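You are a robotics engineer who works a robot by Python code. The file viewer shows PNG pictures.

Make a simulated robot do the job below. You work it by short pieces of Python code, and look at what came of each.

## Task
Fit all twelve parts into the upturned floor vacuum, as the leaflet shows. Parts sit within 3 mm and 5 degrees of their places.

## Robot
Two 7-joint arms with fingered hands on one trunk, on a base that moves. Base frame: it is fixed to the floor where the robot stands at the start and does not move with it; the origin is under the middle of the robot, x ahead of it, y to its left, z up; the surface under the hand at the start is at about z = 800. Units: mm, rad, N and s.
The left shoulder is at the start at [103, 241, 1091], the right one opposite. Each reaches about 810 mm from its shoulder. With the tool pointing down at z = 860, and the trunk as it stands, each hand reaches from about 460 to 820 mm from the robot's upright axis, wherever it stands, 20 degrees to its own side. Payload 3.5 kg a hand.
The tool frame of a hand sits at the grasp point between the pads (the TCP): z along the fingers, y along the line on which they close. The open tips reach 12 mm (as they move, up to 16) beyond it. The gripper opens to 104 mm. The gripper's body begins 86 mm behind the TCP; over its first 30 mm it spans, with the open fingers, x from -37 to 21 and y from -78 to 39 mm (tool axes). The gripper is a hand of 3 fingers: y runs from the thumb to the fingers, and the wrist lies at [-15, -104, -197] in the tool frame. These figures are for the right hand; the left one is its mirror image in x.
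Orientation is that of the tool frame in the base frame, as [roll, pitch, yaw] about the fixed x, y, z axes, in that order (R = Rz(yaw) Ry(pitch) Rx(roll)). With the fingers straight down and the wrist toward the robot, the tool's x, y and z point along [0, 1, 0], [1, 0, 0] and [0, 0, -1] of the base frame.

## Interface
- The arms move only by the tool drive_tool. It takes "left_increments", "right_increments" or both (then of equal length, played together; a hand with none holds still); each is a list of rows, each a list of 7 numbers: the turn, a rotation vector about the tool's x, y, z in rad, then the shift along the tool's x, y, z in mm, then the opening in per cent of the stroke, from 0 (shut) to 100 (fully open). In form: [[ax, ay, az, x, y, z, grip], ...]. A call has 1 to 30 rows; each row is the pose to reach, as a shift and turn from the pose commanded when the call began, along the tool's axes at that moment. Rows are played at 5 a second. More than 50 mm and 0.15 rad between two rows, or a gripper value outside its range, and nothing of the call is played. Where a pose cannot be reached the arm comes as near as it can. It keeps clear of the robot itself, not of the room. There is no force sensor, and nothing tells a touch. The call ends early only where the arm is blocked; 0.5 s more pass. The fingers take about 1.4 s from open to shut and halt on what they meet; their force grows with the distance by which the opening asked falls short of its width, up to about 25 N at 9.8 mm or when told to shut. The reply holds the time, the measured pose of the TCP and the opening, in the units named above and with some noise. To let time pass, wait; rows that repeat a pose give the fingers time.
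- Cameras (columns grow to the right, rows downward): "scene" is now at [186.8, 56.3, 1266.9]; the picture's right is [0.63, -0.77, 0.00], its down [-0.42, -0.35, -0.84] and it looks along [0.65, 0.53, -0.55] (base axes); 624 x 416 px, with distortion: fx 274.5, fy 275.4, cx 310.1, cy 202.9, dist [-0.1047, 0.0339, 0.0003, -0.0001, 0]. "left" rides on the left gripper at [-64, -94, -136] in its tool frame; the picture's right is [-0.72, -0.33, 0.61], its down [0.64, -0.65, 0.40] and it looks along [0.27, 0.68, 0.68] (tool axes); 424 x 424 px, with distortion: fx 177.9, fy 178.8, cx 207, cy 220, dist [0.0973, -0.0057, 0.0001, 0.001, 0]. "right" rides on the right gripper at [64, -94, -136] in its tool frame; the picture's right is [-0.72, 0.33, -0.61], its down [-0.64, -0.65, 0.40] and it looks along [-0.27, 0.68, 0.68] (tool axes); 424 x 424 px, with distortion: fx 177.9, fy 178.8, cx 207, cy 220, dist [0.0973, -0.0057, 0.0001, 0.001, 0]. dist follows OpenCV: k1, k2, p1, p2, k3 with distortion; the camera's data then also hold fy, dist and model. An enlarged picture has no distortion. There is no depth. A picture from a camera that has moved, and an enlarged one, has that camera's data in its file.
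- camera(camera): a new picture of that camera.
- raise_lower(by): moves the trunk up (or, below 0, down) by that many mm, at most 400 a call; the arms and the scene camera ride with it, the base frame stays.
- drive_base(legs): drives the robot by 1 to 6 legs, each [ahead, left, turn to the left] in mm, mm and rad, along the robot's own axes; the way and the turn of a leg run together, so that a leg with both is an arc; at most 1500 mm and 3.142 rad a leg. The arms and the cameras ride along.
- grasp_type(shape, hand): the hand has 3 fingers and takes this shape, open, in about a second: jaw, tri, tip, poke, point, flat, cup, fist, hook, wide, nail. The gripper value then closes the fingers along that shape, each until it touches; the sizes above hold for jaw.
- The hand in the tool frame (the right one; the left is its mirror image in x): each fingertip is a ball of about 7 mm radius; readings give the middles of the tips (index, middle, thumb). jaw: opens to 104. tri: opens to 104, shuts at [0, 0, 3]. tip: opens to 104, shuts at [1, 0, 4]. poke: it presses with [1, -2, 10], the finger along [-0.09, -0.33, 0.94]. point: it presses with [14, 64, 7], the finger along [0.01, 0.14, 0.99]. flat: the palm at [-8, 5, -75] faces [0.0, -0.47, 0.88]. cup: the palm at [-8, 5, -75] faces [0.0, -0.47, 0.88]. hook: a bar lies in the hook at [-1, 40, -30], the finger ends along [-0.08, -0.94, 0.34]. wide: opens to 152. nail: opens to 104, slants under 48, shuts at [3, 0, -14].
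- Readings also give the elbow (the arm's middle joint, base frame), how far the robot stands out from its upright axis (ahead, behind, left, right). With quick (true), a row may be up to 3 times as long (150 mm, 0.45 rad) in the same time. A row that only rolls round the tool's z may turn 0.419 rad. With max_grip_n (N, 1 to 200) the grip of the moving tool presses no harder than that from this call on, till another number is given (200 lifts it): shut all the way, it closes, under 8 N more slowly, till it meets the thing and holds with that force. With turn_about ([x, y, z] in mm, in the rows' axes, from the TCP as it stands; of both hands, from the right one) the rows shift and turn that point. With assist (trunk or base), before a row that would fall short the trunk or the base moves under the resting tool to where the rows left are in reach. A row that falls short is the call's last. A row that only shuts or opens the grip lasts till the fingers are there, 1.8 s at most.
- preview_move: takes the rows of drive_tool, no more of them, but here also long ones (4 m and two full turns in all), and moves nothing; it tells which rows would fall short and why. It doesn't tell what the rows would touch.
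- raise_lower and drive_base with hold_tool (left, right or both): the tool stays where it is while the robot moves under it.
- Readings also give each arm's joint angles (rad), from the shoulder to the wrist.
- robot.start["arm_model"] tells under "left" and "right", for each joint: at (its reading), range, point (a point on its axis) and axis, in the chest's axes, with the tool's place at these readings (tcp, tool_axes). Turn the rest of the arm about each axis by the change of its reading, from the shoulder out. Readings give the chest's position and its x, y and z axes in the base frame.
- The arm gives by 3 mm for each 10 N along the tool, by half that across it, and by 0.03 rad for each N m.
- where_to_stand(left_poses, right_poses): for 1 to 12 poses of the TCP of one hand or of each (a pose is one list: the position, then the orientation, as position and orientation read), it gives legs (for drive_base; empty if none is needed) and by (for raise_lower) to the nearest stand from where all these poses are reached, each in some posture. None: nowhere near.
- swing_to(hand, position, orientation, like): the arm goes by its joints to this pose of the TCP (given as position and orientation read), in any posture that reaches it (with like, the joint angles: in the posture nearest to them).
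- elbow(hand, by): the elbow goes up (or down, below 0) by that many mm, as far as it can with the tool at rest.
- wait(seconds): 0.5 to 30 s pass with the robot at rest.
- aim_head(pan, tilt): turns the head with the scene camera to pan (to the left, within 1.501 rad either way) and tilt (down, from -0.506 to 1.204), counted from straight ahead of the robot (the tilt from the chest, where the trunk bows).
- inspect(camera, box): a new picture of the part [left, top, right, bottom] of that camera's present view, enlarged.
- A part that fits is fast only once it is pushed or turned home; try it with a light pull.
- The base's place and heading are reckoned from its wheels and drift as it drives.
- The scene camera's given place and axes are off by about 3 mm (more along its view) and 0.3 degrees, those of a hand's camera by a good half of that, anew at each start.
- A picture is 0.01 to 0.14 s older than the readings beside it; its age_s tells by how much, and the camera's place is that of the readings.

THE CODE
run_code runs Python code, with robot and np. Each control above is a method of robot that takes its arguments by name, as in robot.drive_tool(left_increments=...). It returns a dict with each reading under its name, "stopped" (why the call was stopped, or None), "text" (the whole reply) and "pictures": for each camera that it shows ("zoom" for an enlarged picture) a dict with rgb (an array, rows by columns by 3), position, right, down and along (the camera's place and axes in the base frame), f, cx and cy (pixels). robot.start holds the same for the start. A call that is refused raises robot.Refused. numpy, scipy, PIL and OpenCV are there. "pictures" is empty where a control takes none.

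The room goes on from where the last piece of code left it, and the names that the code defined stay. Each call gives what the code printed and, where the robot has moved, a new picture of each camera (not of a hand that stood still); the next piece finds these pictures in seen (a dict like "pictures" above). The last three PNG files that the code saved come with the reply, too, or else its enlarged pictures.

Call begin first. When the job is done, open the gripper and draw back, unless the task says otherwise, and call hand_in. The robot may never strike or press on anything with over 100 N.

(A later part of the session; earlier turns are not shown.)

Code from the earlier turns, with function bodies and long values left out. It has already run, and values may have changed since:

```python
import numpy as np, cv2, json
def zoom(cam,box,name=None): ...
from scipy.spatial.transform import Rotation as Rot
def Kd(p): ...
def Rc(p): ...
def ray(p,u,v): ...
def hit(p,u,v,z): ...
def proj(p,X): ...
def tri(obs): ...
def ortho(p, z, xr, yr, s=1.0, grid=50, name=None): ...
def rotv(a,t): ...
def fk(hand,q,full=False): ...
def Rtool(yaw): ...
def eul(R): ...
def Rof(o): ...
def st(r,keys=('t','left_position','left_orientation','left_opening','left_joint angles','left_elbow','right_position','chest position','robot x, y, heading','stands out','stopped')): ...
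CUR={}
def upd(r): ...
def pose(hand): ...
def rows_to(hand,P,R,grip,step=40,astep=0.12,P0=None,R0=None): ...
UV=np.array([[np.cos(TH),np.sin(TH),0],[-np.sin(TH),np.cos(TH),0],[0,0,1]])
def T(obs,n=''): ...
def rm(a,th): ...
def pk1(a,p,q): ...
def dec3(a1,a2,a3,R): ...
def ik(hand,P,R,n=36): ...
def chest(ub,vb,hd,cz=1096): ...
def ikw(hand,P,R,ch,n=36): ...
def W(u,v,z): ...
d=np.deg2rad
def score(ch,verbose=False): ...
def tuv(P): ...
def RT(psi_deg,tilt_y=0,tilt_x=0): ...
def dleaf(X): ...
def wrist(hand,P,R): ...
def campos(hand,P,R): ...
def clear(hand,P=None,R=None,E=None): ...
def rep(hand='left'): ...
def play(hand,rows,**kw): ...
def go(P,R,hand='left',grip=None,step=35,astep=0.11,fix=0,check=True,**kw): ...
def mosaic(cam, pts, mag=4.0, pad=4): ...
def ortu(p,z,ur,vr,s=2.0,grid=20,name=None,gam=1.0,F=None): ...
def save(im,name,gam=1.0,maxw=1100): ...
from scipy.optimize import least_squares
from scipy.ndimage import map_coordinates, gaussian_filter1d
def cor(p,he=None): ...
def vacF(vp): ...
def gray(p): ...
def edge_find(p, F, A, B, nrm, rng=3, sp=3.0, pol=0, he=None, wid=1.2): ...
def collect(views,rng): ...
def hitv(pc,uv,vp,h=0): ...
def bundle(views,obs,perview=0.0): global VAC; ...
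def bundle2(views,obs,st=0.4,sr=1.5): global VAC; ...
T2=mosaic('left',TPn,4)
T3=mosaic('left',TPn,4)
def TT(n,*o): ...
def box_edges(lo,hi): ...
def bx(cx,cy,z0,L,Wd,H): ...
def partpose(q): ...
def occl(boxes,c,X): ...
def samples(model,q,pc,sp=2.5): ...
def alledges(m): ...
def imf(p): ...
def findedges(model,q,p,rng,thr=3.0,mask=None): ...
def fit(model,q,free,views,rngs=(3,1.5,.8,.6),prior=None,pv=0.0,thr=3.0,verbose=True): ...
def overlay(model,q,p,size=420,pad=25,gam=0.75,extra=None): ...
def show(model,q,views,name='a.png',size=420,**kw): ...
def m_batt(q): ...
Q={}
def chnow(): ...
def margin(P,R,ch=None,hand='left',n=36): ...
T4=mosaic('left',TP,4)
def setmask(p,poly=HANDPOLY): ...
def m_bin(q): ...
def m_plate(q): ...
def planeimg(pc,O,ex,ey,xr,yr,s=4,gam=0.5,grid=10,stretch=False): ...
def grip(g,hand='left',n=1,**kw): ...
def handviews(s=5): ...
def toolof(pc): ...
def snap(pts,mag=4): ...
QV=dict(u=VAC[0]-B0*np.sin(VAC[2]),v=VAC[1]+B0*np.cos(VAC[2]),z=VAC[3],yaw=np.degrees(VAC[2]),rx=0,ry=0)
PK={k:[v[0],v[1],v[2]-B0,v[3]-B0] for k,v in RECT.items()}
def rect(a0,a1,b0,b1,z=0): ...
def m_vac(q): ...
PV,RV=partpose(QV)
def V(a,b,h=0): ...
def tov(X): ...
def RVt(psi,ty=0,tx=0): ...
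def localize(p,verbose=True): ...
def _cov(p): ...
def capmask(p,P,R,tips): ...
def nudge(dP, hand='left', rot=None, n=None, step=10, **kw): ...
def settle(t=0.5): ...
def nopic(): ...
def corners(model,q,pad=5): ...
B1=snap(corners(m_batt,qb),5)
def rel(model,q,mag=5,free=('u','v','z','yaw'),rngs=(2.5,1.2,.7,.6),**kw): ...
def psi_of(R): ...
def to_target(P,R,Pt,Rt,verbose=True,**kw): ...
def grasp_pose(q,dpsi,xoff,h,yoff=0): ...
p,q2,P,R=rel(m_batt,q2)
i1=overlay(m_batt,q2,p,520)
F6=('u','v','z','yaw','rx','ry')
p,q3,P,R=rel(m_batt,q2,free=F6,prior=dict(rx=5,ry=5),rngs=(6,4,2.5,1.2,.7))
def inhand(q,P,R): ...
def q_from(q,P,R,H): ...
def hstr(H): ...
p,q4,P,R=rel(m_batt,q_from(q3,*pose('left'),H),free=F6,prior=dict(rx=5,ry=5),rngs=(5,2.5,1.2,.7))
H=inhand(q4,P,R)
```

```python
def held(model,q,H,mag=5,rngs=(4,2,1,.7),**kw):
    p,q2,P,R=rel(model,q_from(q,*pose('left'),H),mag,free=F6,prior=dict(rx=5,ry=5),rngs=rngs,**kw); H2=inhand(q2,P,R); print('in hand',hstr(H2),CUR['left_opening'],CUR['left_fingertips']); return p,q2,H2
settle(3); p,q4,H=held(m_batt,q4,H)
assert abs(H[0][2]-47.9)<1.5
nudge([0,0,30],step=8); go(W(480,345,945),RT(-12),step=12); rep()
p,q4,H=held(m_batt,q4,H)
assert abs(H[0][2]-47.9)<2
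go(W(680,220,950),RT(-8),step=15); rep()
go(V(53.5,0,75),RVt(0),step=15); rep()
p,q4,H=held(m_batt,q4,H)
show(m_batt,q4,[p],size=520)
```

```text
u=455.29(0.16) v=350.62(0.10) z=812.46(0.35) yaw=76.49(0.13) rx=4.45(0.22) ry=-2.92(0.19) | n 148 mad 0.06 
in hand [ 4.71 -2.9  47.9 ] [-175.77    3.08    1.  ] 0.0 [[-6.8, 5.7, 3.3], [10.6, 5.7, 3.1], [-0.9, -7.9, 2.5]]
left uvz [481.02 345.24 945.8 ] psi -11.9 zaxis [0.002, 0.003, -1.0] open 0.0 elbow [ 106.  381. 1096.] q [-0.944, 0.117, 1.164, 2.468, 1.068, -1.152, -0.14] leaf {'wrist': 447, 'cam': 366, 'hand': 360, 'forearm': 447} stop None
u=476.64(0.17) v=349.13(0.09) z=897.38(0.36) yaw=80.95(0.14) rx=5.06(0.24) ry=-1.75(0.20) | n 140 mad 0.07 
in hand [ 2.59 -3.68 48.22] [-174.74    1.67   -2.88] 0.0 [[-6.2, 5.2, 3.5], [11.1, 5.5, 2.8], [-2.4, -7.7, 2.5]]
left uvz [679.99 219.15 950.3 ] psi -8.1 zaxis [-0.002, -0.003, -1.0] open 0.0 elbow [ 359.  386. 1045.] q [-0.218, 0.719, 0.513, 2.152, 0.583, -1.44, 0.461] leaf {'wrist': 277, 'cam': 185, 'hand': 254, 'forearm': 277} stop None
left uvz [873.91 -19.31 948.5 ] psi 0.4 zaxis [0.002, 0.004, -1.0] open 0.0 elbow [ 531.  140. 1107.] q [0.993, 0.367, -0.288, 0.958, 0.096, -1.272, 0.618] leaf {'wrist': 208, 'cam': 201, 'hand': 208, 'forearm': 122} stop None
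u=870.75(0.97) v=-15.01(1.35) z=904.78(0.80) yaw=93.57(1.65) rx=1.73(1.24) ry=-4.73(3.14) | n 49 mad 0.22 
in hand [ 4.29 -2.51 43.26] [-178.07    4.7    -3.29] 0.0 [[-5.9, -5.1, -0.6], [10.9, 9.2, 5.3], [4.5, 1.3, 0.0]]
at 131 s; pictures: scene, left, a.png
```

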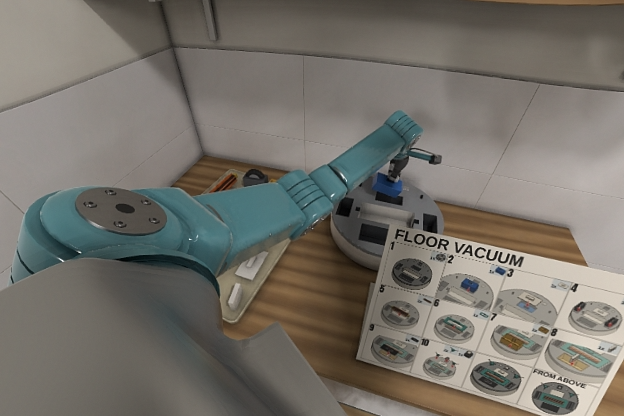

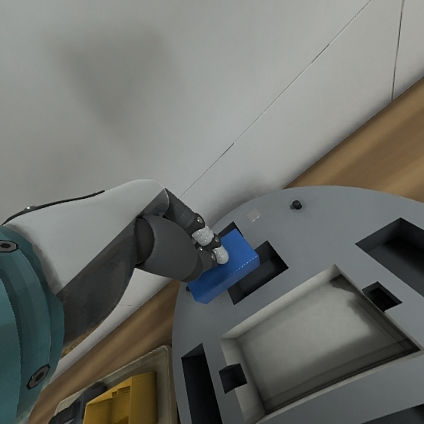

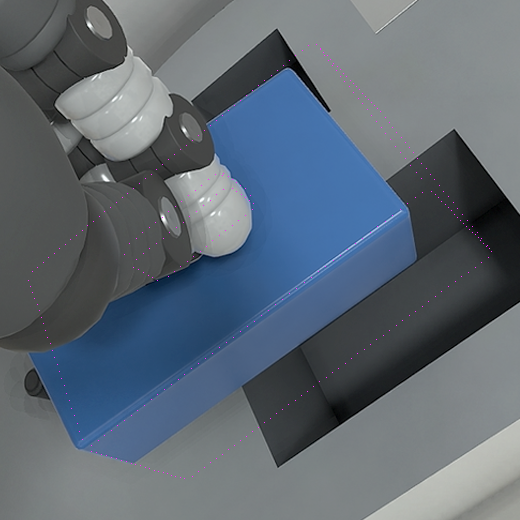

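```python
def ov2px(model,q,p,size,pts,pad=25):
    pc=p.get('pc') or cor(p); P,R=partpose(q); E=alledges(model(q))
    allp=proj(pc,np.array([z[k] for z in E for k in(0,1)])@R.T+P); lo=allp.min(0)-pad;hi=allp.max(0)+pad; c=(lo+hi)/2; s=size/(hi-lo).max()
    return (np.array(pts,float)-size/2)/s+c
def pnp(q,p,X,uv,free=F6):
    pc=p.get('pc') or cor(p)
    def res(x):
        P,R=partpose(dict(q,**dict(zip(free,x)))); return (proj(pc,np.array(X)@R.T+P)-uv).ravel()
    s=least_squares(res,[q.get(k,0) for k in free]); print('pnp rms',np.sqrt(np.mean(s.fun**2)).round(2)); return dict(q,**dict(zip(free,map(float,s.x))))
uv=ov2px(m_batt,q4,p,520,[(290,68),(408,210),(416,258),(78,447),(133,463)])
a,b,h=38.9,20,34.8
q5=pnp(q4,p,[(-a,-b,h),(-a,b,h),(-a,b,0),(a,b,h),(a,b,0)],uv); print(q5)
q5=fit(m_batt,q5,list(F6),[p],rngs=(2,1,.7)); P,R=toolof(p['pc']); H=inhand(q5,P,R); print(hstr(H))
print(tov(partpose(q5)[0]))
show(m_batt,q5,[p],size=520)
```

```text
pnp rms 0.69
{'u': 884.5521252926555, 'v': 1.3334908884092245, 'z': 896.8649694222735, 'yaw': 98.25535104760864, 'L': 77.8, 'W': 40.1, 'H': 34.8, 'hl': 23.8, 'hw': 3.8, 'hh': 10.5, 'rx': -12.073562437015394, 'ry': -17.360240401013527}
u=884.26(0.24) v=1.30(0.25) z=896.96(0.52) yaw=98.49(0.28) rx=-10.39(0.19) ry=-17.77(0.45) | n 114 mad 0.06 
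[20.54 11.04 51.14] [169.81  17.76  -8.17]
[64.44 21.14 23.94]
at 131 s; pictures: a.png
```

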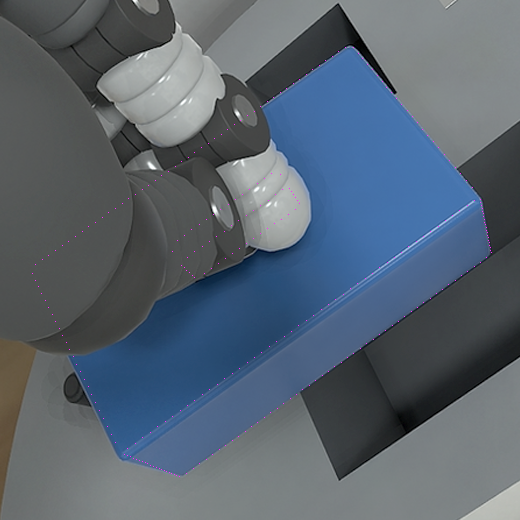

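```python
ms=mosaic('scene',corners(m_batt,q5,25),6); ms['pc']=cor(ms)
mr=mosaic('right',corners(m_batt,q5,25),6); mr['pc']=cor(mr)
save(np.hstack([overlay(m_batt,q5,ms,520,pad=70),overlay(m_batt,q5,mr,520,pad=50)]),'a.png')
```

```text
at 131 s; pictures: a.png
```

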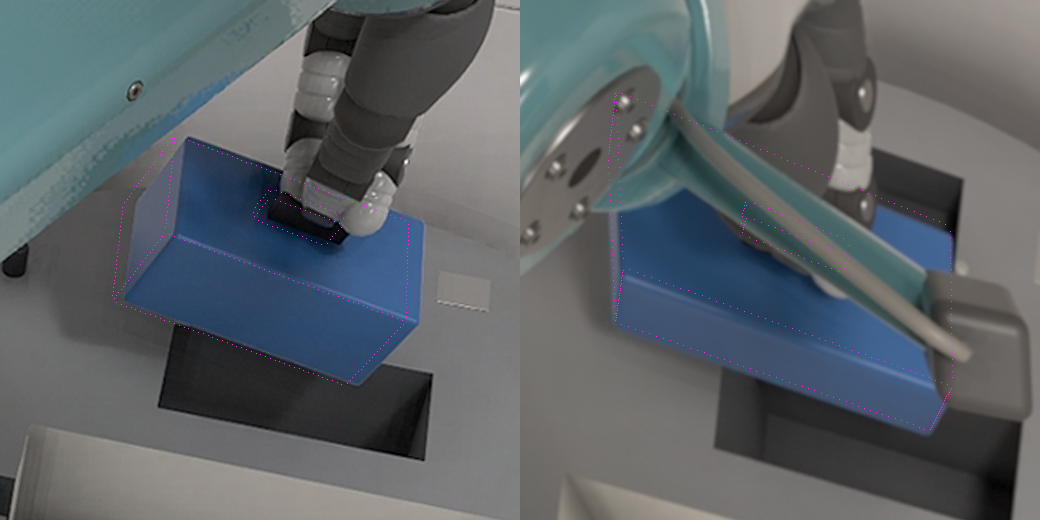

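```python
Rm=pose('left')[1]
pts=[(8,0),(18,0),(28,-2),(30,-6),(30,-10),(30,-14),(30,-18),(30,-20)]
rows=[[0,0,0]+list(map(float,Rm.T@(RV@np.array([a,0,h]))))+[0.0] for a,h in pts]
play('left',rows); settle(); rep(); print(CUR['left_fingertips'])
p=snap(np.array([V(a,b,h) for a in(30,135) for b in(-50,70) for h in(0,45)]),4); save(p,'a.png',maxw=700)
ms=mosaic('scene',np.array([V(a,b,h) for a in(30,135) for b in(-50,70) for h in(0,65)]),6); save(ms,'b.png',maxw=700)
```

```text
left uvz [901.6  -17.89 928.1 ] psi 0.3 zaxis [0.004, 0.002, -1.0] open 0.0 elbow [ 544.  115. 1137.] q [1.133, 0.323, -0.302, 0.602, 0.086, -1.054, 0.576] leaf {'wrist': 227, 'cam': 227, 'hand': 227, 'forearm': 124} stop None
[[-5.9, -5.1, -0.6], [10.9, 9.2, 5.3], [4.4, 1.9, 0.0]]
at 134 s; pictures: scene, left, a.png, b.png
```

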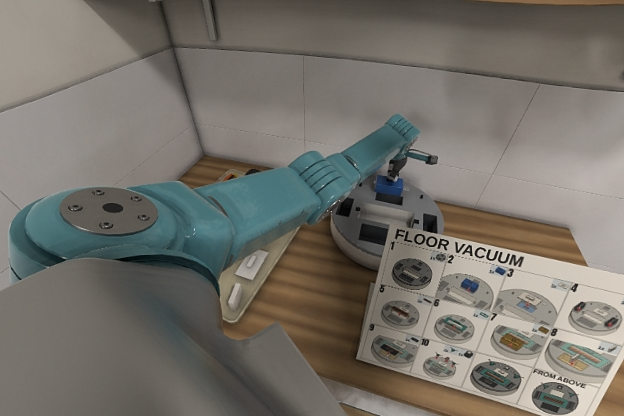

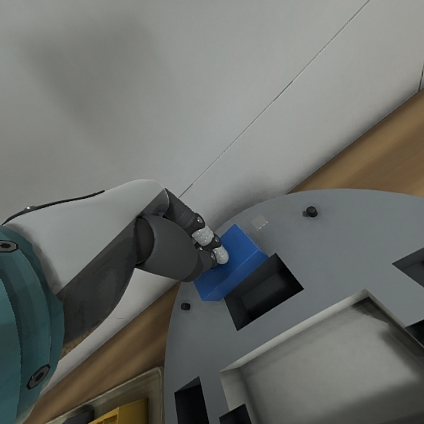

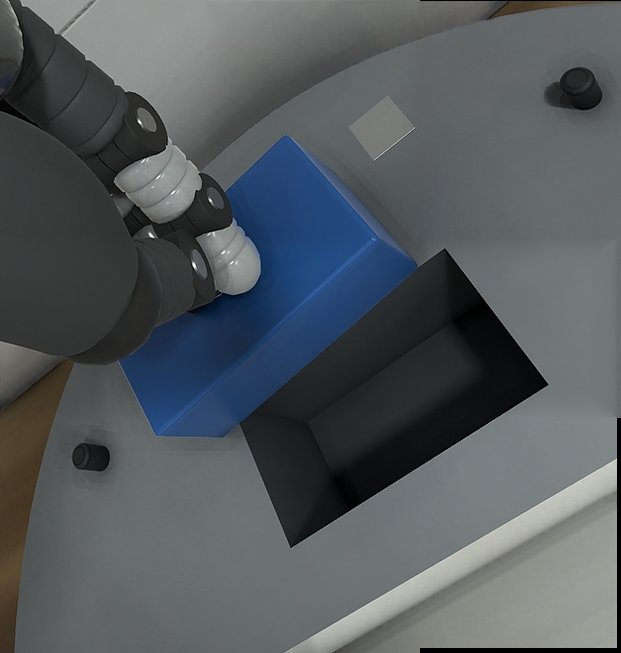

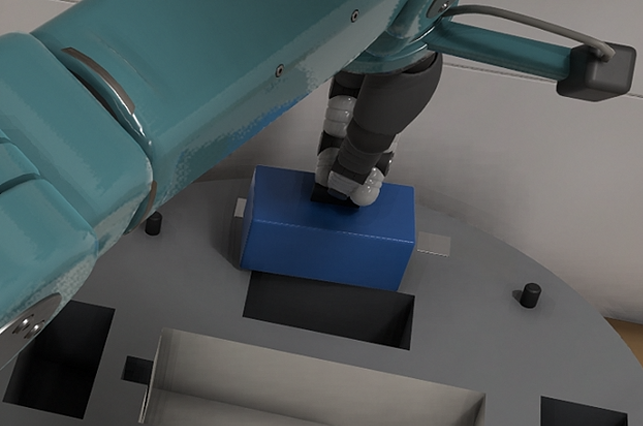

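```python
grip(20); nudge([0,0,25]); grip(58); settle(); rep()
p=snap(np.array([V(a,b,h) for a in(-50,135) for b in(-70,100) for h in(0,45)]),4)
q=dict(Q['batt'],u=QV['u']+92,v=QV['v']+10,z=QV['z'],yaw=98,rx=0,ry=0)
show(m_batt,q,[p],size=700,pad=90)
```

```text
left uvz [903.24 -19.15 951.8 ] psi 0.3 zaxis [0.004, 0.002, -1.0] open 57.8 elbow [ 547.  117. 1139.] q [1.147, 0.333, -0.295, 0.665, 0.089, -1.129, 0.562] leaf {'wrist': 236, 'cam': 230, 'hand': 236, 'forearm': 131} stop None
at 138 s; pictures: scene, left, a.png
```

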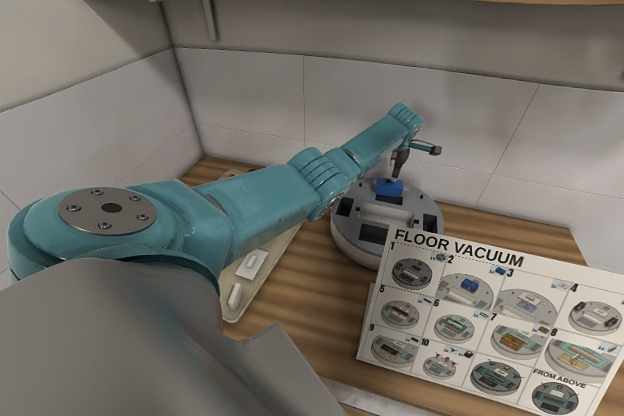

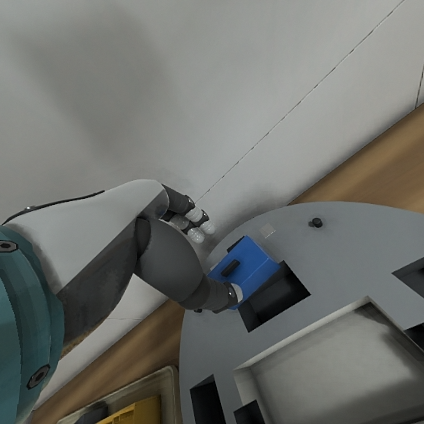

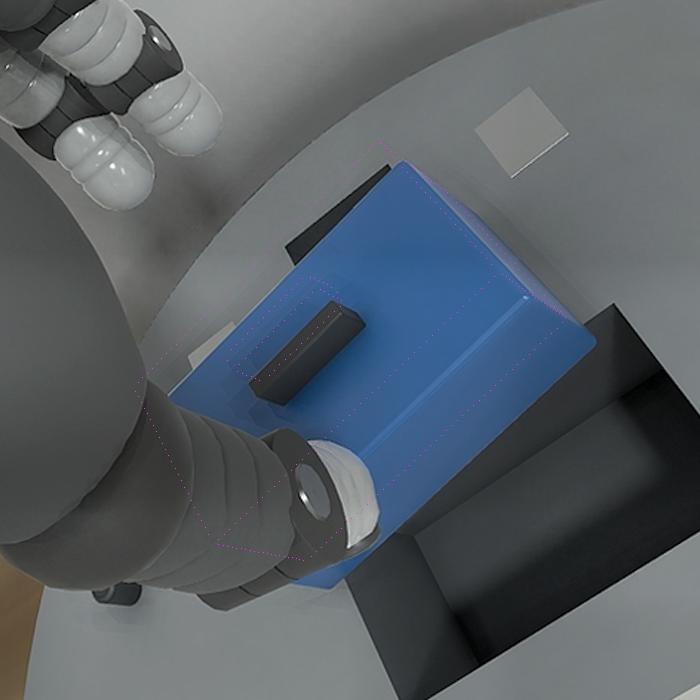

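```python
def partmask(p,model,q,grow=2.0):
    pc=p.get('pc') or cor(p); P,R=partpose(q); m=p['hmask'].astype(np.uint8).copy()
    for lo,hi in model(q)['boxes']+model(q).get('occ',[]):
        X=np.array([[x,y,z] for x in(lo[0]-grow,hi[0]+grow) for y in(lo[1]-grow,hi[1]+grow) for z in(lo[2]-grow,hi[2]+grow)])@R.T+P
        cv2.fillConvexPoly(m,cv2.convexHull(proj(pc,X).astype(np.int32)),1)
    return m>0
def loc_with(p,model,q,verbose=False):
    p['mask']=partmask(p,model,q); r=localize(p,verbose); p['mask']=p['hmask']; return r
uv=ov2px(m_batt,q,p,700,[(403,161),(527,296),(597,343),(330,588)],pad=90)
q=pnp(q,p,[(-a,-b,h),(-a,b,h),(-a,b,0),(a,b,0)],uv,free=('u','v','yaw'))
P,R=loc_with(p,m_batt,q,True); pA=p
q=fit(m_batt,q,['u','v','yaw','L','W','H','hh'],[pA],rngs=(2,1,.7,.5))
go(V(60,30,110),RVt(-50)); settle(); pB=snap(np.array([V(a,b,h) for a in(-50,135) for b in(-70,100) for h in(0,45)]),4); loc_with(pB,m_batt,q,True)
go(V(90,20,100),RVt(35)); settle(); rep(); pC=snap(np.array([V(a,b,h) for a in(-50,135) for b in(-70,100) for h in(0,45)]),4); loc_with(pC,m_batt,q,True)
q=fit(m_batt,q,['u','v','z','yaw','L','W','H','hh','hl','hw'],[pA,pB,pC],rngs=(2,1,.7,.5))
show(m_batt,q,[pA,pB,pC],size=480)
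```

```text
pnp rms 1.11
u=819.84(0.04) v=-21.95(0.08) z=873.60(0.21) yaw=0.46(0.03) rx=-0.03(0.09) ry=-0.04(0.10) | n 184 mad 0.01 
u=903.30(0.13) v=-11.82(0.22) yaw=98.36(0.14) L=77.78(0.45) W=38.29(0.21) H=37.43(0.27) hh=9.08(0.23) | n 165 mad 0.06 
u=820.95(0.04) v=-20.82(0.06) z=872.45(0.10) yaw=0.51(0.03) rx=-0.02(0.09) ry=-0.01(0.08) | n 316 mad 0.02 
Traceback (most recent call last):
  File "code45", line 15, in <module>
    go(V(90,20,100),RVt(35)); settle(); rep(); pC=snap(np.array([V(a,b,h) for a in(-50,135) for b in(-70,100) for h in(0,45)]),4); loc_with(pC,m_batt,q,True)
    ~~^^^^^^^^^^^^^^^^^^^^^^
  File "code19", line 37, in go
    if 'every row is in reach' not in t: raise RuntimeError(t)
                                         ^^^^^^^^^^^^^^^^^^^^^
RuntimeError: left hand would fall short: row 14 (row 14: the arm is stretched; short by 4.0 mm and 0.122 rad; the last pose is in reach with the trunk moved by -50.0 mm; with assist the robot looks for a place from which the rows are in reach)
left fingertips at the last pose, as now bent (base frame): [[908.0, 260.0, 969.0], [895.0, 270.0, 969.0], [855.0, 206.0, 970.0]]
at 140 s; pictures: scene, left, 500_zoom.png, 501_zoom.png, 502_zoom.png
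```

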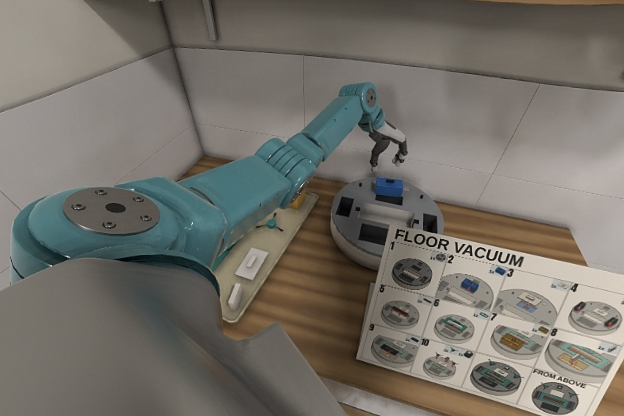

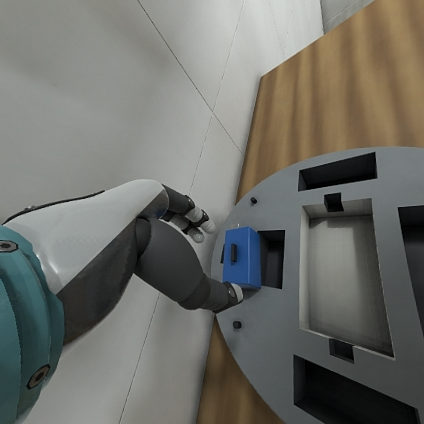

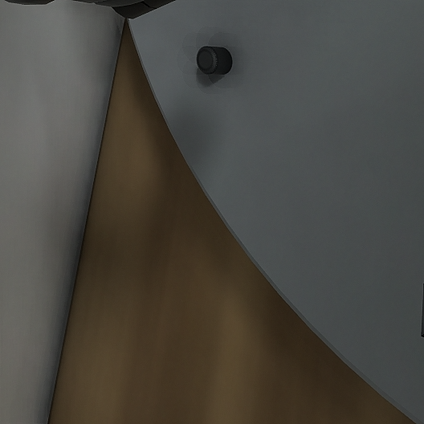

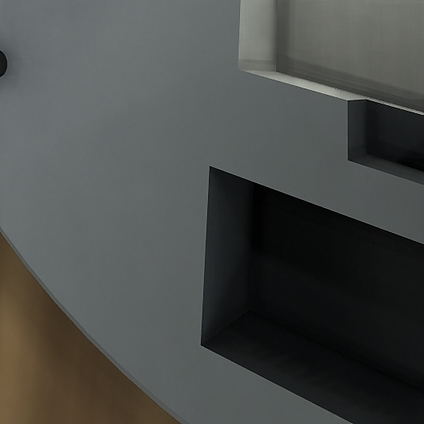

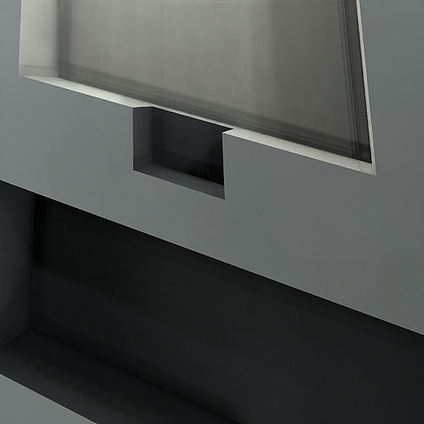

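```python
def samples(model,q,pc,sp=2.5):
    m=model(q); P,R=partpose(q); c=R.T@(pc['position']-P); out=[]; bev=q.get('bev',0.0); inner=q.get('inner',False)
    for i,(A,B,n0,n1) in enumerate(alledges(m)):
        off=np.zeros(3)
        if n0 is not None:
            v=(c-(A+B)/2); v/=np.linalg.norm(v); d0,d1=v@n0,v@n1
            if max(d0,d1)<0.0: continue
            if min(d0,d1)>0.0:
                if not inner: continue
                off=-bev*0.29*(n0+n1)
            else:
                mm=np.cross(B-A,v); mm/=np.linalg.norm(mm); mm*=np.sign(mm@(n0+n1)); off=bev*(mm-n0-n1)
        Ln=np.linalg.norm(B-A); s=np.arange(1.5,Ln-1.4,sp)/Ln if Ln>3.1 else np.array([.5])
        X=A+(B-A)*s[:,None]; s=s[~occl(m['boxes']+m.get('occ',[]),c,X)]
        if len(s): out.append((i,s,off))
    return out
def findedges(model,q,p,rng,thr=3.0):
    pc=p['pc']; P,R=partpose(q); E=alledges(model(q)); g=imf(p); H,Wd=g.shape[:2]; out=[]
    for i,s,off in samples(model,q,pc,q.get('sp',2.0)):
        A,B=P+R@(E[i][0]+off),P+R@(E[i][1]+off); X=A+(B-A)*s[:,None]; uv=proj(pc,X); ab=proj(pc,[A,B]); e=ab[1]-ab[0]
        if np.linalg.norm(e)<2 or ab.min()<-5000: continue
        e/=np.linalg.norm(e); n=np.array([-e[1],e[0]]); pxmm=pc['f']/((X.mean(0)-pc['position'])@pc['along']); rp=max(2.0,rng*pxmm); ts=np.arange(-rp-2,rp+2.01,0.5)
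        G=uv[:,None,None,:]+ts[None,:,None,None]*n+np.array([-2,-1,0,1,2])[None,None,:,None]*e
        ok=(G[...,0].min((1,2))>2)&(G[...,1].min((1,2))>2)&(G[...,0].max((1,2))<Wd-3)&(G[...,1].max((1,2))<H-3)
        if p.get('mask') is not None:
            ok&=~p['mask'][np.clip(uv[:,1].astype(int),0,H-1),np.clip(uv[:,0].astype(int),0,Wd-1)]
        if not ok.any(): continue
        G=G[ok]; pr=np.stack([map_coordinates(g[...,k],[G[...,1],G[...,0]],order=1) for k in range(3)],-1).mean(2)
        gr=np.linalg.norm(gaussian_filter1d(pr,1.2,axis=1,order=1)*2,axis=2)/1.732
        pts=[]
        for row,u0 in zip(gr,uv[ok]):
            sc=row*np.exp(-.5*(ts/(rp*.8))**2); pk=[j for j in range(4,len(ts)-4) if row[j]>=row[j-1] and row[j]>row[j+1] and row[j]>thr]
            if not pk: continue
            j=max(pk,key=lambda j:sc[j]); t=ts[j]+0.25*(row[j-1]-row[j+1])/(row[j-1]-2*row[j]+row[j+1]-1e-9); pts.append(u0+t*n)
        if pts: out.append((i,np.array(pts),pxmm,off))
    return out
def fit(model,q,free,views,rngs=(3,1.5,.8,.6),prior=None,pv=0.0,thr=3.0,verbose=True):
    q=dict(q); q.setdefault('rx',0.);q.setdefault('ry',0.); q0=dict(q); prior=prior or {}; nv=len(views); e=np.zeros((nv,3)); free=list(free)
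    for p in views: p['pc0']=p.get('loc') or cor({k:p[k] for k in('f','cx','cy','position','right','down','along','cam')}); p['pc']=p['pc0']
    for rng in rngs:
        ob=[findedges(model,q,p,rng,thr) for p in views]
        def res(x):
            qq=dict(q);qq.update(zip(free,x)); P,R=partpose(qq);E=alledges(model(qq)); out=[]; ee=x[len(free):].reshape(-1,3) if pv else e
            for p,o,de in zip(views,ob,ee):
                if not o: continue
                a=proj(p['pc0'],np.array([E[z[0]][0]+z[3] for z in o])@R.T+P-de);b=proj(p['pc0'],np.array([E[z[0]][1]+z[3] for z in o])@R.T+P-de)
                for k,(i,pts,pxmm,off) in enumerate(o):
                    t=b[k]-a[k];t/=np.linalg.norm(t); out.append(((pts-a[k])@np.array([-t[1],t[0]]))/pxmm)
            out=np.concatenate(out); res.r=out; sc=max(rng/4,.15)
            out=np.sign(out)*sc*np.sqrt(np.log1p((out/sc)**2))/0.4
            return np.r_[out,[(qq[k]-q0[k])/prior.get(k,30) for k in free],(ee.ravel()/pv if pv else [])]
        s=least_squares(res,np.r_[[q[k] for k in free],e.ravel() if pv else []],max_nfev=25); res(s.x)
        q.update(zip(free,map(float,s.x)))
        if pv:
            e=s.x[len(free):].reshape(-1,3)
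            for p,de in zip(views,e): p['pc']=dict(p['pc0'],position=p['pc0']['position']+de)
    sd=np.sqrt(np.diag(np.linalg.pinv(s.jac.T@s.jac))); fit.n=len(res.r); fit.mad=np.median(np.abs(res.r))
    if verbose: print(' '.join('%s=%.2f(%.2f)'%(k,q[k],x) for k,x in zip(free,sd)),'| n',len(res.r),'mad %.2f'%fit.mad,('pv',e.round(1).tolist()) if pv else '')
    return q
def overlay(model,q,p,size=420,pad=25,gam=0.75,extra=None):
    pc=p.get('pc') or cor(p); P,R=partpose(q); E=alledges(model(q))
    allp=proj(pc,np.array([z[k] for z in E for k in(0,1)])@R.T+P); lo=allp.min(0)-pad;hi=allp.max(0)+pad; c=(lo+hi)/2; s=size/(hi-lo).max()
    M=np.array([[s,0,size/2-s*c[0]],[0,s,size/2-s*c[1]]]); im=cv2.warpAffine(p['rgb'],M,(size,size),flags=cv2.INTER_CUBIC); im=(255*(im/255.)**gam).astype(np.uint8)
    for mod,qq,col in[(model,dict(q,inner=True),(255,40,255))]+([(extra[0],extra[1],(255,255,0))] if extra else []):
        P,R=partpose(qq); E=alledges(mod(qq))
        for i,t,off in samples(mod,qq,pc,1.6):
            X=(E[i][0]+off+(E[i][1]-E[i][0])*t[:,None])@R.T+P
            for uv in proj(pc,X)*s+M[:,2]:
                x,y=int(round(uv[0])),int(round(uv[1]))
                if 0<=x<size and 0<=y<size: im[y,x]=col
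    return im
q.update(L=78,W=39.8,H=35.5,hh=10,bev=0.8)
q=fit(m_batt,q,['u','v','yaw','L','W','H','hh','hl','hw'],[pA,pB],rngs=(2,1,.7,.5))
show(m_batt,q,[pA,pB],size=560)
fit(m_batt,dict(Q['batt'],bev=.8),['u','v','z','yaw','L','W','H','hh','hl','hw'],[T2,T3,T4,B1],pv=.7);
```

```text
u=903.88(0.10) v=-11.28(0.06) yaw=98.31(0.11) L=77.55(0.15) W=40.14(0.19) H=35.68(0.25) hh=10.33(0.34) hl=24.01(0.29) hw=3.84(0.24) | n 283 mad 0.05 
u=460.00(0.36) v=347.75(0.38) z=804.78(0.79) yaw=76.60(0.07) L=78.10(0.23) W=40.48(0.13) H=35.02(0.23) hh=10.41(0.26) hl=23.90(0.24) hw=3.99(0.11) | n 607 mad 0.08 ('pv', [[0.3, 1.0, -0.7], [0.1, -0.1, 0.3], [-0.7, -0.4, 0.4], [0.3, -0.5, -0.0]])
at 140 s; pictures: a.png
```

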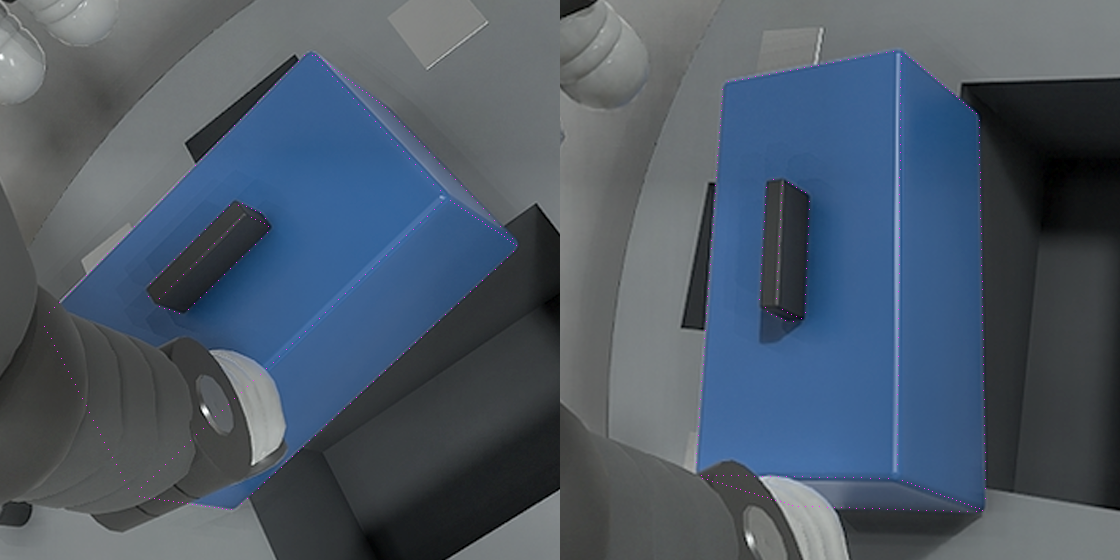

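```python
q.update(L=77.8,W=40.0,H=35.5,hh=10.3,hl=24,hw=3.9); qb=q
def trunk(z):
    r=upd(robot.raise_lower(by=float(z-CUR['chest position'][2]),hold_tool='left')); print('chest',r['chest position'],r['stopped'])
trunk(1205); rep()
grip(54)
Pt,Rt=grasp_pose(qb,-90,1,35.5+32); go(Pt,Rt); rep()
def vrel(model,q,pts=None,free=('u','v','yaw'),mag=4,rngs=(2.5,1.2,.7,.5),vb=False,**kw):
    settle(); c=corners(model,q,45) if pts is None else pts
    p=snap(c,mag); P,R=loc_with(p,model,q,vb); n=fit.n
    if n<80: print('few rim points',n)
    q2=fit(model,q,list(free),[p],rngs=rngs,**kw) if free else q
    return p,q2,P,R
PB=np.array([V(a,b,h) for a in(-50,125) for b in(-70,100) for h in(0,)]+[V(60,0,70)])
p,q2,P,R=vrel(m_batt,qb,PB); Pt,Rt=grasp_pose(q2,-90,1,35.5); to_target(P,R,Pt,Rt,step=8)
p,q2,P,R=vrel(m_batt,qb,PB); print('tcp in part',partpose(q2)[1].T@(P-partpose(q2)[0]),psi_of(R)-q2['yaw'],CUR['left_fingertips']); rep()
show(m_batt,q2,[p],size=520)
```

```text
chest [135.5, 30.0, 1204.7] None
left uvz [879.37  10.17 983.5 ] psi -49.3 zaxis [0.001, -0.005, -1.0] open 58.3 elbow [ 573.  186. 1094.] q [1.152, 0.581, -0.187, 0.96, 0.785, -1.391, -0.442] leaf {'wrist': 293, 'cam': 206, 'hand': 280, 'forearm': 194} stop None
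left uvz [903.67 -12.85 941.8 ] psi 8.5 zaxis [-0.005, 0.004, -1.0] open 56.0 elbow [ 559.  123. 1083.] q [1.173, 0.374, -0.302, 0.871, 0.054, -1.368, 0.693] leaf {'wrist': 233, 'cam': 241, 'hand': 233, 'forearm': 115} stop None
u=903.87(0.06) v=-11.61(0.07) yaw=98.36(0.20) | n 131 mad 0.07 
move [  0.75  -1.26 -32.78] rot deg [-0.3  -0.33  0.02]
u=903.86(0.08) v=-11.54(0.08) yaw=98.19(0.22) | n 111 mad 0.04 
tcp in part [-0.05 -1.02 35.84] -89.82871036165048 [[-5.7, 34.9, 3.4], [10.2, 35.6, 4.1], [0.2, -36.0, 2.8]]
left uvz [905.45 -12.39 908.7 ] psi 8.3 zaxis [-0.004, -0.003, -1.0] open 56.0 elbow [ 556.  123. 1073.] q [1.14, 0.361, -0.3, 0.812, 0.045, -1.278, 0.712] leaf {'wrist': 226, 'cam': 242, 'hand': 226, 'forearm': 111} stop None
at 147 s; pictures: scene, right, left, a.png
```

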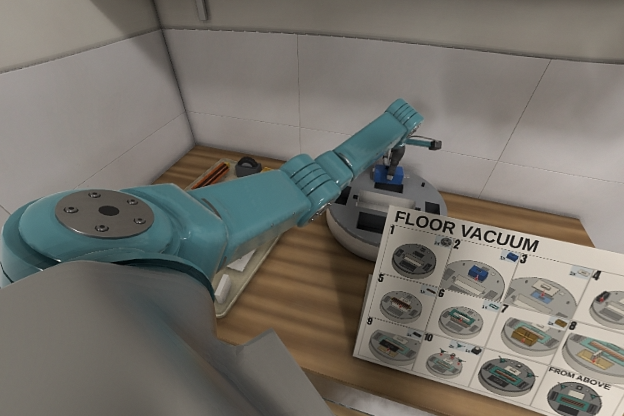

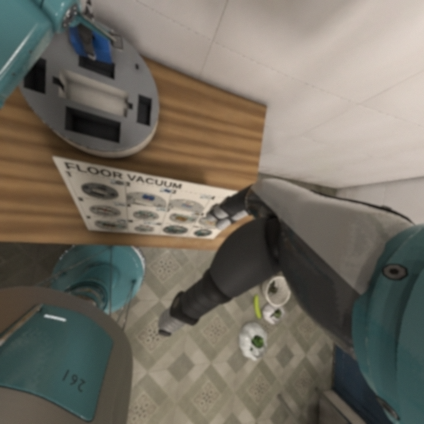

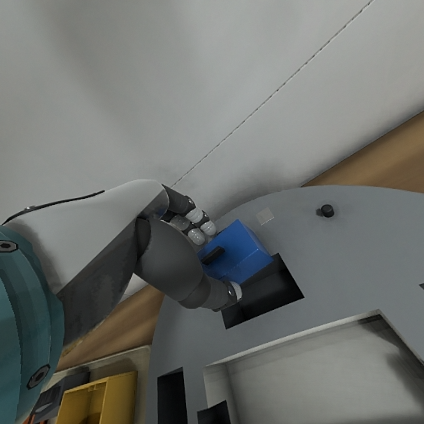

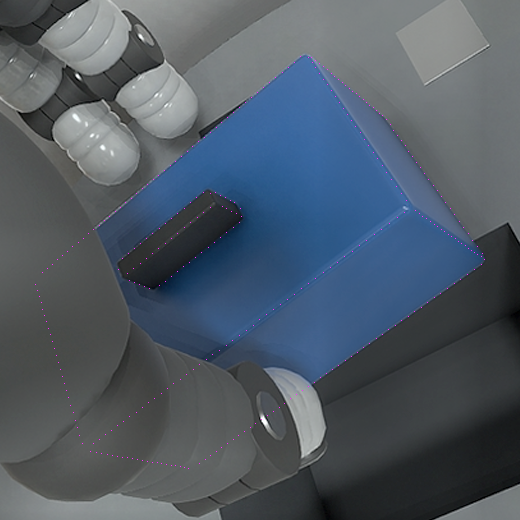

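```python
nudge([0,0,-0.8])
grip(0,max_grip_n=10); 
def vheld(model,q,H,pts,mag=4,rngs=(3,1.5,.8,.6),prior=None,free=F6):
    settle(); p=snap(pts,mag); q0=q_from(q,*toolof(cor(p)),H); P,R=loc_with(p,model,q0); n=fit.n
    q2=fit(model,q_from(q,P,R,H),free,[p],rngs=rngs,prior=prior or dict(rx=2,ry=2),verbose=False); H2=inhand(q2,P,R)
    print('part abh',tov(partpose(q2)[0]),'yaw %.2f rx %.2f ry %.2f'%(q2['yaw']-QV['yaw'],q2['rx'],q2['ry']),'n',n,fit.n,'mad %.2f'%fit.mad,'| tcp',tov(P),'| H',hstr(H2),'open',CUR['left_opening'])
    return p,q2,H2,P,R
p,q2,P,R=vrel(m_batt,q2,PB); H=inhand(q2,P,R); print(hstr(H),CUR['left_opening'],CUR['left_fingertips'])
nudge([0,0,5],step=2.5)
p,q2,H,P,R=vheld(m_batt,q2,H,PB); print(CUR['left_fingertips'])
settle(3)
p,q2,H,P,R=vheld(m_batt,q2,H,PB); print(CUR['left_fingertips'])
show(m_batt,q2,[p],size=520)
```

```text
u=903.41(0.08) v=-11.71(0.08) yaw=98.96(0.20) | n 98 mad 0.07 
[ 0.23 -0.79 34.31] [179.8    0.19  -0.6 ] 34.1 [[-5.8, 24.2, 3.9], [10.6, 24.4, 4.5], [-0.2, -26.9, 3.7]]
part abh [83.21  6.92  4.97] yaw 98.14 rx 0.25 ry 0.21 n 178 100 mad 0.02 | tcp [84.47  7.03 39.23] | H [ 0.18 -1.11 34.26] [-180.     -0.02   -0.26] open 34.2
[[-5.8, 24.2, 3.9], [10.6, 24.4, 4.5], [-0.2, -26.9, 3.7]]
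part abh [83.21  7.11  4.86] yaw 97.57 rx 0.37 ry 0.32 n 179 97 mad 0.03 | tcp [84.5   7.03 39.16] | H [ 0.37 -1.13 34.3 ] [-179.87   -0.12    0.31] open 34.4
[[-5.8, 24.2, 3.9], [10.6, 24.4, 4.5], [-0.2, -26.9, 3.7]]
at 154 s; pictures: scene, left, a.png
```

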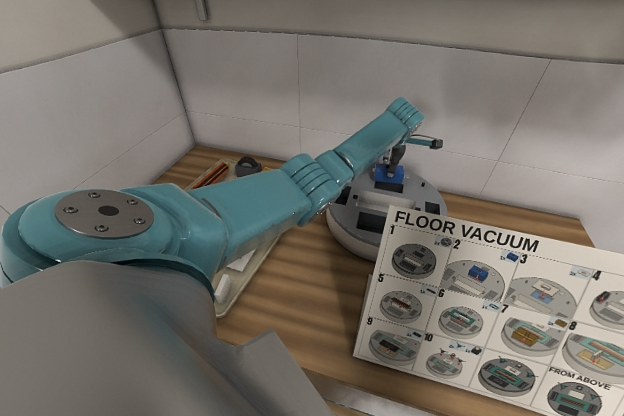

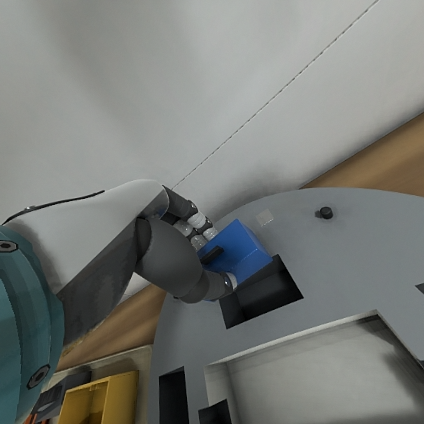

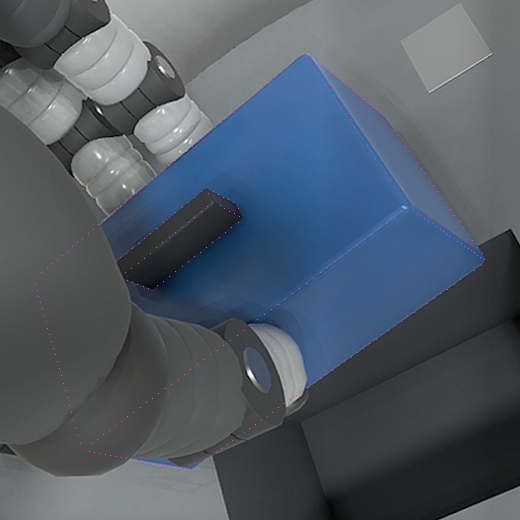

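```python
def part_to(q,a,b,h,yaw,H,P,R,rx=0,ry=0,**kw):
    Pp=V(a,b,h); Rp=UV.T@Rot.from_euler('xyz',np.radians([rx,ry,yaw+QV['yaw']])).as_matrix()
    Rt=Rp@H[1].T; Pt=Pp-Rt@H[0]; return to_target(P,R,Pt,Rt,**kw)
def ctr(k): v=PK[k]; return (v[0]+v[1])/2,(v[2]+v[3])/2
print(ctr('batt'))
part_to(q2,*ctr('batt'),4,90,H,P,R,step=8)
for i in range(3):
    p,q2,H,P,R=vheld(m_batt,q2,H,PB)
    e=tov(partpose(q2)[0])[:2]-ctr('batt')
    if i and np.abs(e).max()<0.25 and abs(q2['yaw']-QV['yaw']-90)<0.3: break
    if i<2: part_to(q2,*ctr('batt'),2.5,90,H,P,R)
rep()
show(m_batt,q2,[p],size=700,pad=60,extra=(m_vac,QV))
```

```text
(53.50503595647762, 0.0016819699201384708)
move [-29.88  -7.72  -0.85] rot deg [ 0.35 -0.35 -7.57]
part abh [49.44 -1.74  3.37] yaw 90.03 rx 0.08 ry -0.14 n 251 59 mad 0.03 | tcp [53.43 -0.54 38.81] | H [-1.45 -4.24 35.4 ] [-179.54   -0.31    0.35] open 10.4
move [ 4.    1.86 -0.87] rot deg [-0.14 -0.08 -0.03]
part abh [52.12 -1.33  1.26] yaw 89.92 rx -0.20 ry -0.41 n 222 38 mad 0.03 | tcp [58.27  1.52 38.1 ] | H [-2.75 -6.57 36.77] [-179.57    0.51    0.46] open 0.2
move [1.49 1.62 1.2 ] rot deg [-0.41  0.19  0.08]
part abh [46.53 -2.3   9.21] yaw 89.95 rx 0.05 ry 0.15 n 226 75 mad 0.02 | tcp [58.98  2.63 39.04] | H [ -4.72 -12.55  29.82] [-179.82    0.09    0.42] open 0.2
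left uvz [879.41 -18.09 910.4 ] psi 0.8 zaxis [0.001, -0.005, -1.0] open 0.2 elbow [ 547.  145. 1046.] q [1.011, 0.405, -0.279, 1.07, 0.124, -1.354, 0.621] leaf {'wrist': 201, 'cam': 206, 'hand': 201, 'forearm': 116} stop None
at 158 s; pictures: scene, left, a.png
```

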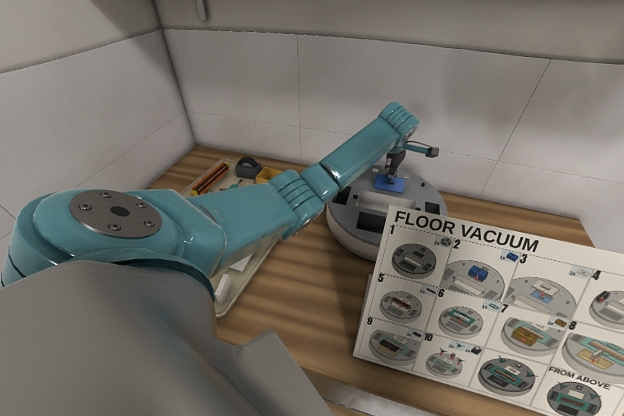

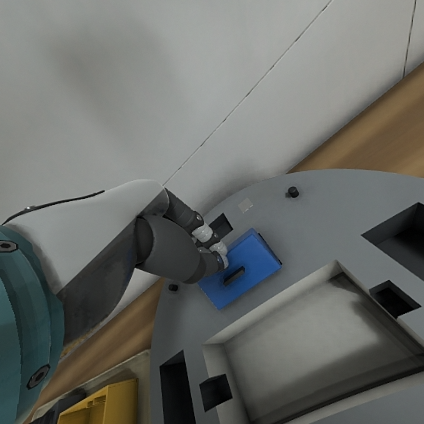

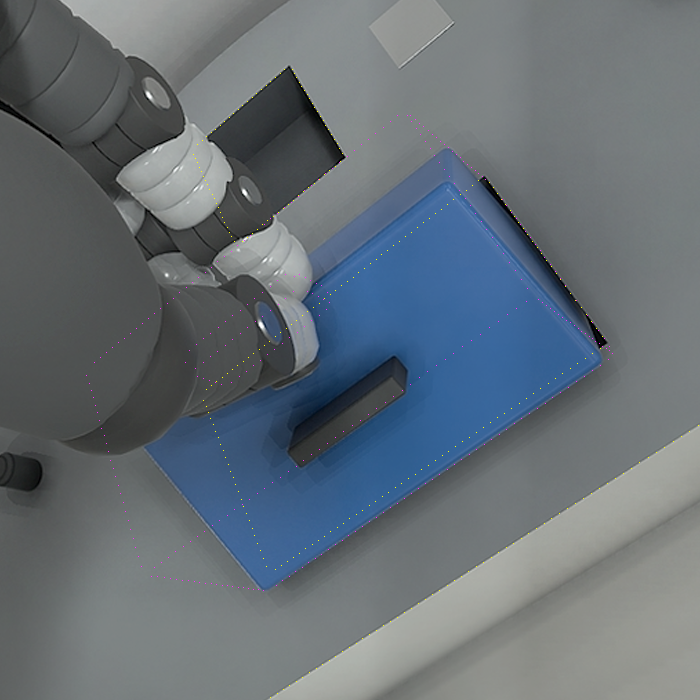

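```python
uv=ov2px(m_batt,q2,p,700,[(452,184),(602,358),(265,589),(446,148),(396,356),(290,452)],pad=60)
a,b,h=38.7,19.8,35.3
qt=pnp(dict(q2,rx=-35),p,[(-a,-b,h),(-a,b,h),(a,b,h),(-a,-b,0.3),(-12,-2,35.5),(12,-2,36)],uv); print(qt)
P,R=loc_with(p,m_batt,qt)
qt=fit(m_batt,qt,F6,[p],rngs=(2,1,.7)); print(tov(partpose(qt)[0]))
ms=mosaic('scene',corners(m_batt,qt,35),6); ms['pc']=cor(ms)
save(np.hstack([overlay(m_batt,qt,p,560,pad=60),overlay(m_batt,qt,ms,560,pad=90)]),'a.png',maxw=1200)
Pp,Rp=partpose(qt)
for y in(-20,20):
    for z in(0,35.5): print(y,z,[tov(Pp+Rp@np.array([x,y,z])) for x in(-39,39)])
print([tov(P+R@np.array(t)) for t in CUR['left_fingertips']])
```

```text
pnp rms 4.58
{'u': 886.6048442791707, 'v': -18.92229509238075, 'z': 867.582828982346, 'yaw': 90.96489765408418, 'L': 77.8, 'W': 40.0, 'H': 35.5, 'hl': 24, 'hw': 3.9, 'hh': 10.3, 'rx': -45.10161675626517, 'ry': -0.0957733833994909, 'bev': 0.8}
u=886.25(0.17) v=-19.71(0.15) z=866.43(0.29) yaw=90.34(0.20) rx=-42.02(0.22) ry=0.50(0.37) | n 132 mad 0.08 
[66.26  0.12 -6.59]
-20 0 [array([ 81.02, -38.79,   7.14]), array([81.21, 39.2 ,  6.45])]
-20 35.5 [array([ 57.26, -38.51,  33.51]), array([57.44, 39.49, 32.82])]
20 0 [array([ 51.3 , -38.96, -19.64]), array([ 51.49,  39.04, -20.32])]
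20 35.5 [array([ 27.54, -38.67,   6.74]), array([27.73, 39.32,  6.05])]
[array([63.43, -3.16, 35.28]), array([65.72, 13.26, 36.12]), array([51.89,  1.98, 36.43])]
at 158 s; pictures: a.png
```

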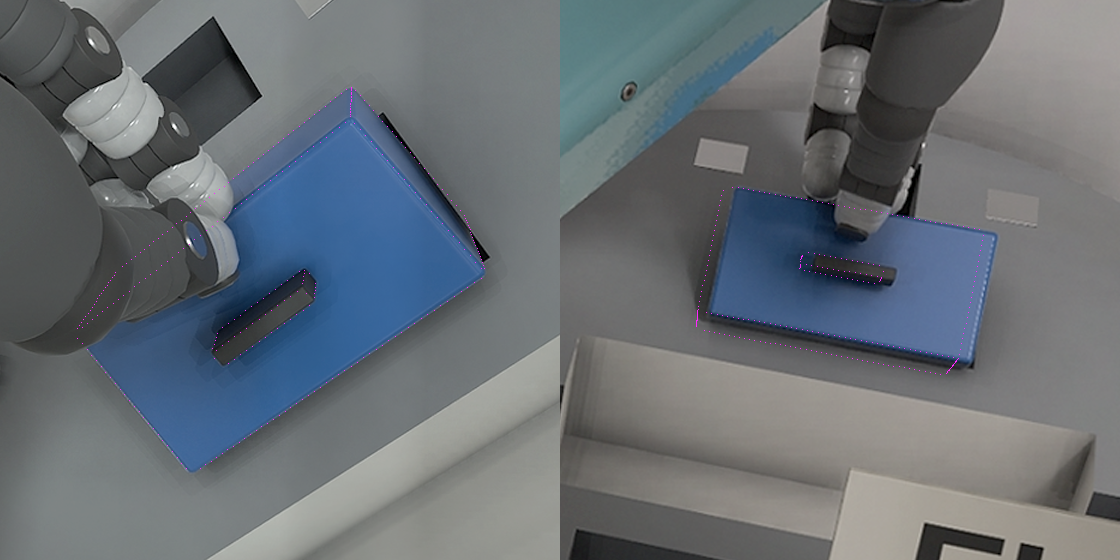

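```python
grip(15); nudge([0,0,50]); grip(100,max_grip_n=200)
r=upd(robot.elbow(hand='left',by=80)); rep()
def tool_for(q,Rrel,t):
    # tool pose with orientation Rrel and position t in the part's frame
    Pp,Rp=partpose(q); return Pp+Rp@np.array(t,float),Rp@Rrel
def Rrel(psi):  # tool down, tool y at psi from the part's x
    return Rtool(d(psi))
Pt,Rt=tool_for(qt,Rrel(180),[0,-5,31+45]); print(tov(Pt),margin(Pt,Rt),clear('left',Pt,Rt),tov(campos('left',Pt,Rt)))
Pt2,Rt2=tool_for(qt,Rrel(180),[0,-5,31]); print(tov(Pt2),margin(Pt2,Rt2),clear('left',Pt2,Rt2),tov(campos('left',Pt2,Rt2)),[tov(Pt2+Rt2@np.array(t)) for t in CUR['left_fingertips']])
print(margin(V(53.5,0,15),RVt(-90)))
go(V(45,0,85),RVt(-90)); rep()
p,q2,P,R=vrel(m_batt,qt,np.array([V(a,b,0) for a in(-50,135) for b in(-130,100)]),free=F6)
show(m_batt,q2,[p],size=520,pad=60)
```

```text
left uvz [880.88 -17.24 961.1 ] psi 0.8 zaxis [0.003, -0.006, -1.0] open 103.7 elbow [ 583.  203. 1141.] q [1.41, 0.733, -1.164, 1.122, 0.754, -1.279, 0.995] leaf {'wrist': 219, 'cam': 210, 'hand': 219, 'forearm': 175} stop None
[19.1   0.76 53.21] (np.float64(0.97), [0.65, 0.69, -0.25, 1.55, 0.84, -0.97, -1.05], [511.0, 260.0, 1009.0]) {'wrist': 172, 'cam': 169, 'hand': 172} [-119.26   95.59  110.58]
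[49.22  0.39 19.78] (np.float64(1.19), [0.87, 0.85, -0.72, 1.32, 1.06, -0.65, -1.0], [541.0, 273.0, 1058.0]) {'wrist': 196, 'cam': 206, 'hand': 196} [-89.14  95.23  77.15] [array([ 46.69, -57.06,  13.69]), array([ 60.5 , -58.59,  24.81]), array([51.05, 60.87, 17.68])]
None
Traceback (most recent call last):
  File "code51", line 12, in <module>
    go(V(45,0,85),RVt(-90)); rep()
    ~~^^^^^^^^^^^^^^^^^^^^^
  File "code19", line 37, in go
    if 'every row is in reach' not in t: raise RuntimeError(t)
                                         ^^^^^^^^^^^^^^^^^^^^^
RuntimeError: left hand would fall short: row 15 (row 15: the arm is stretched; short by 1.0 mm and 0.14 rad; the last pose is in reach with the trunk moved by -50.0 mm; with assist the robot looks for a place from which the rows are in reach)
left fingertips at the last pose, as now bent (base frame): [[850.0, 146.0, 955.0], [867.0, 149.0, 954.0], [825.0, 261.0, 956.0]]
at 164 s; pictures: scene, left
```

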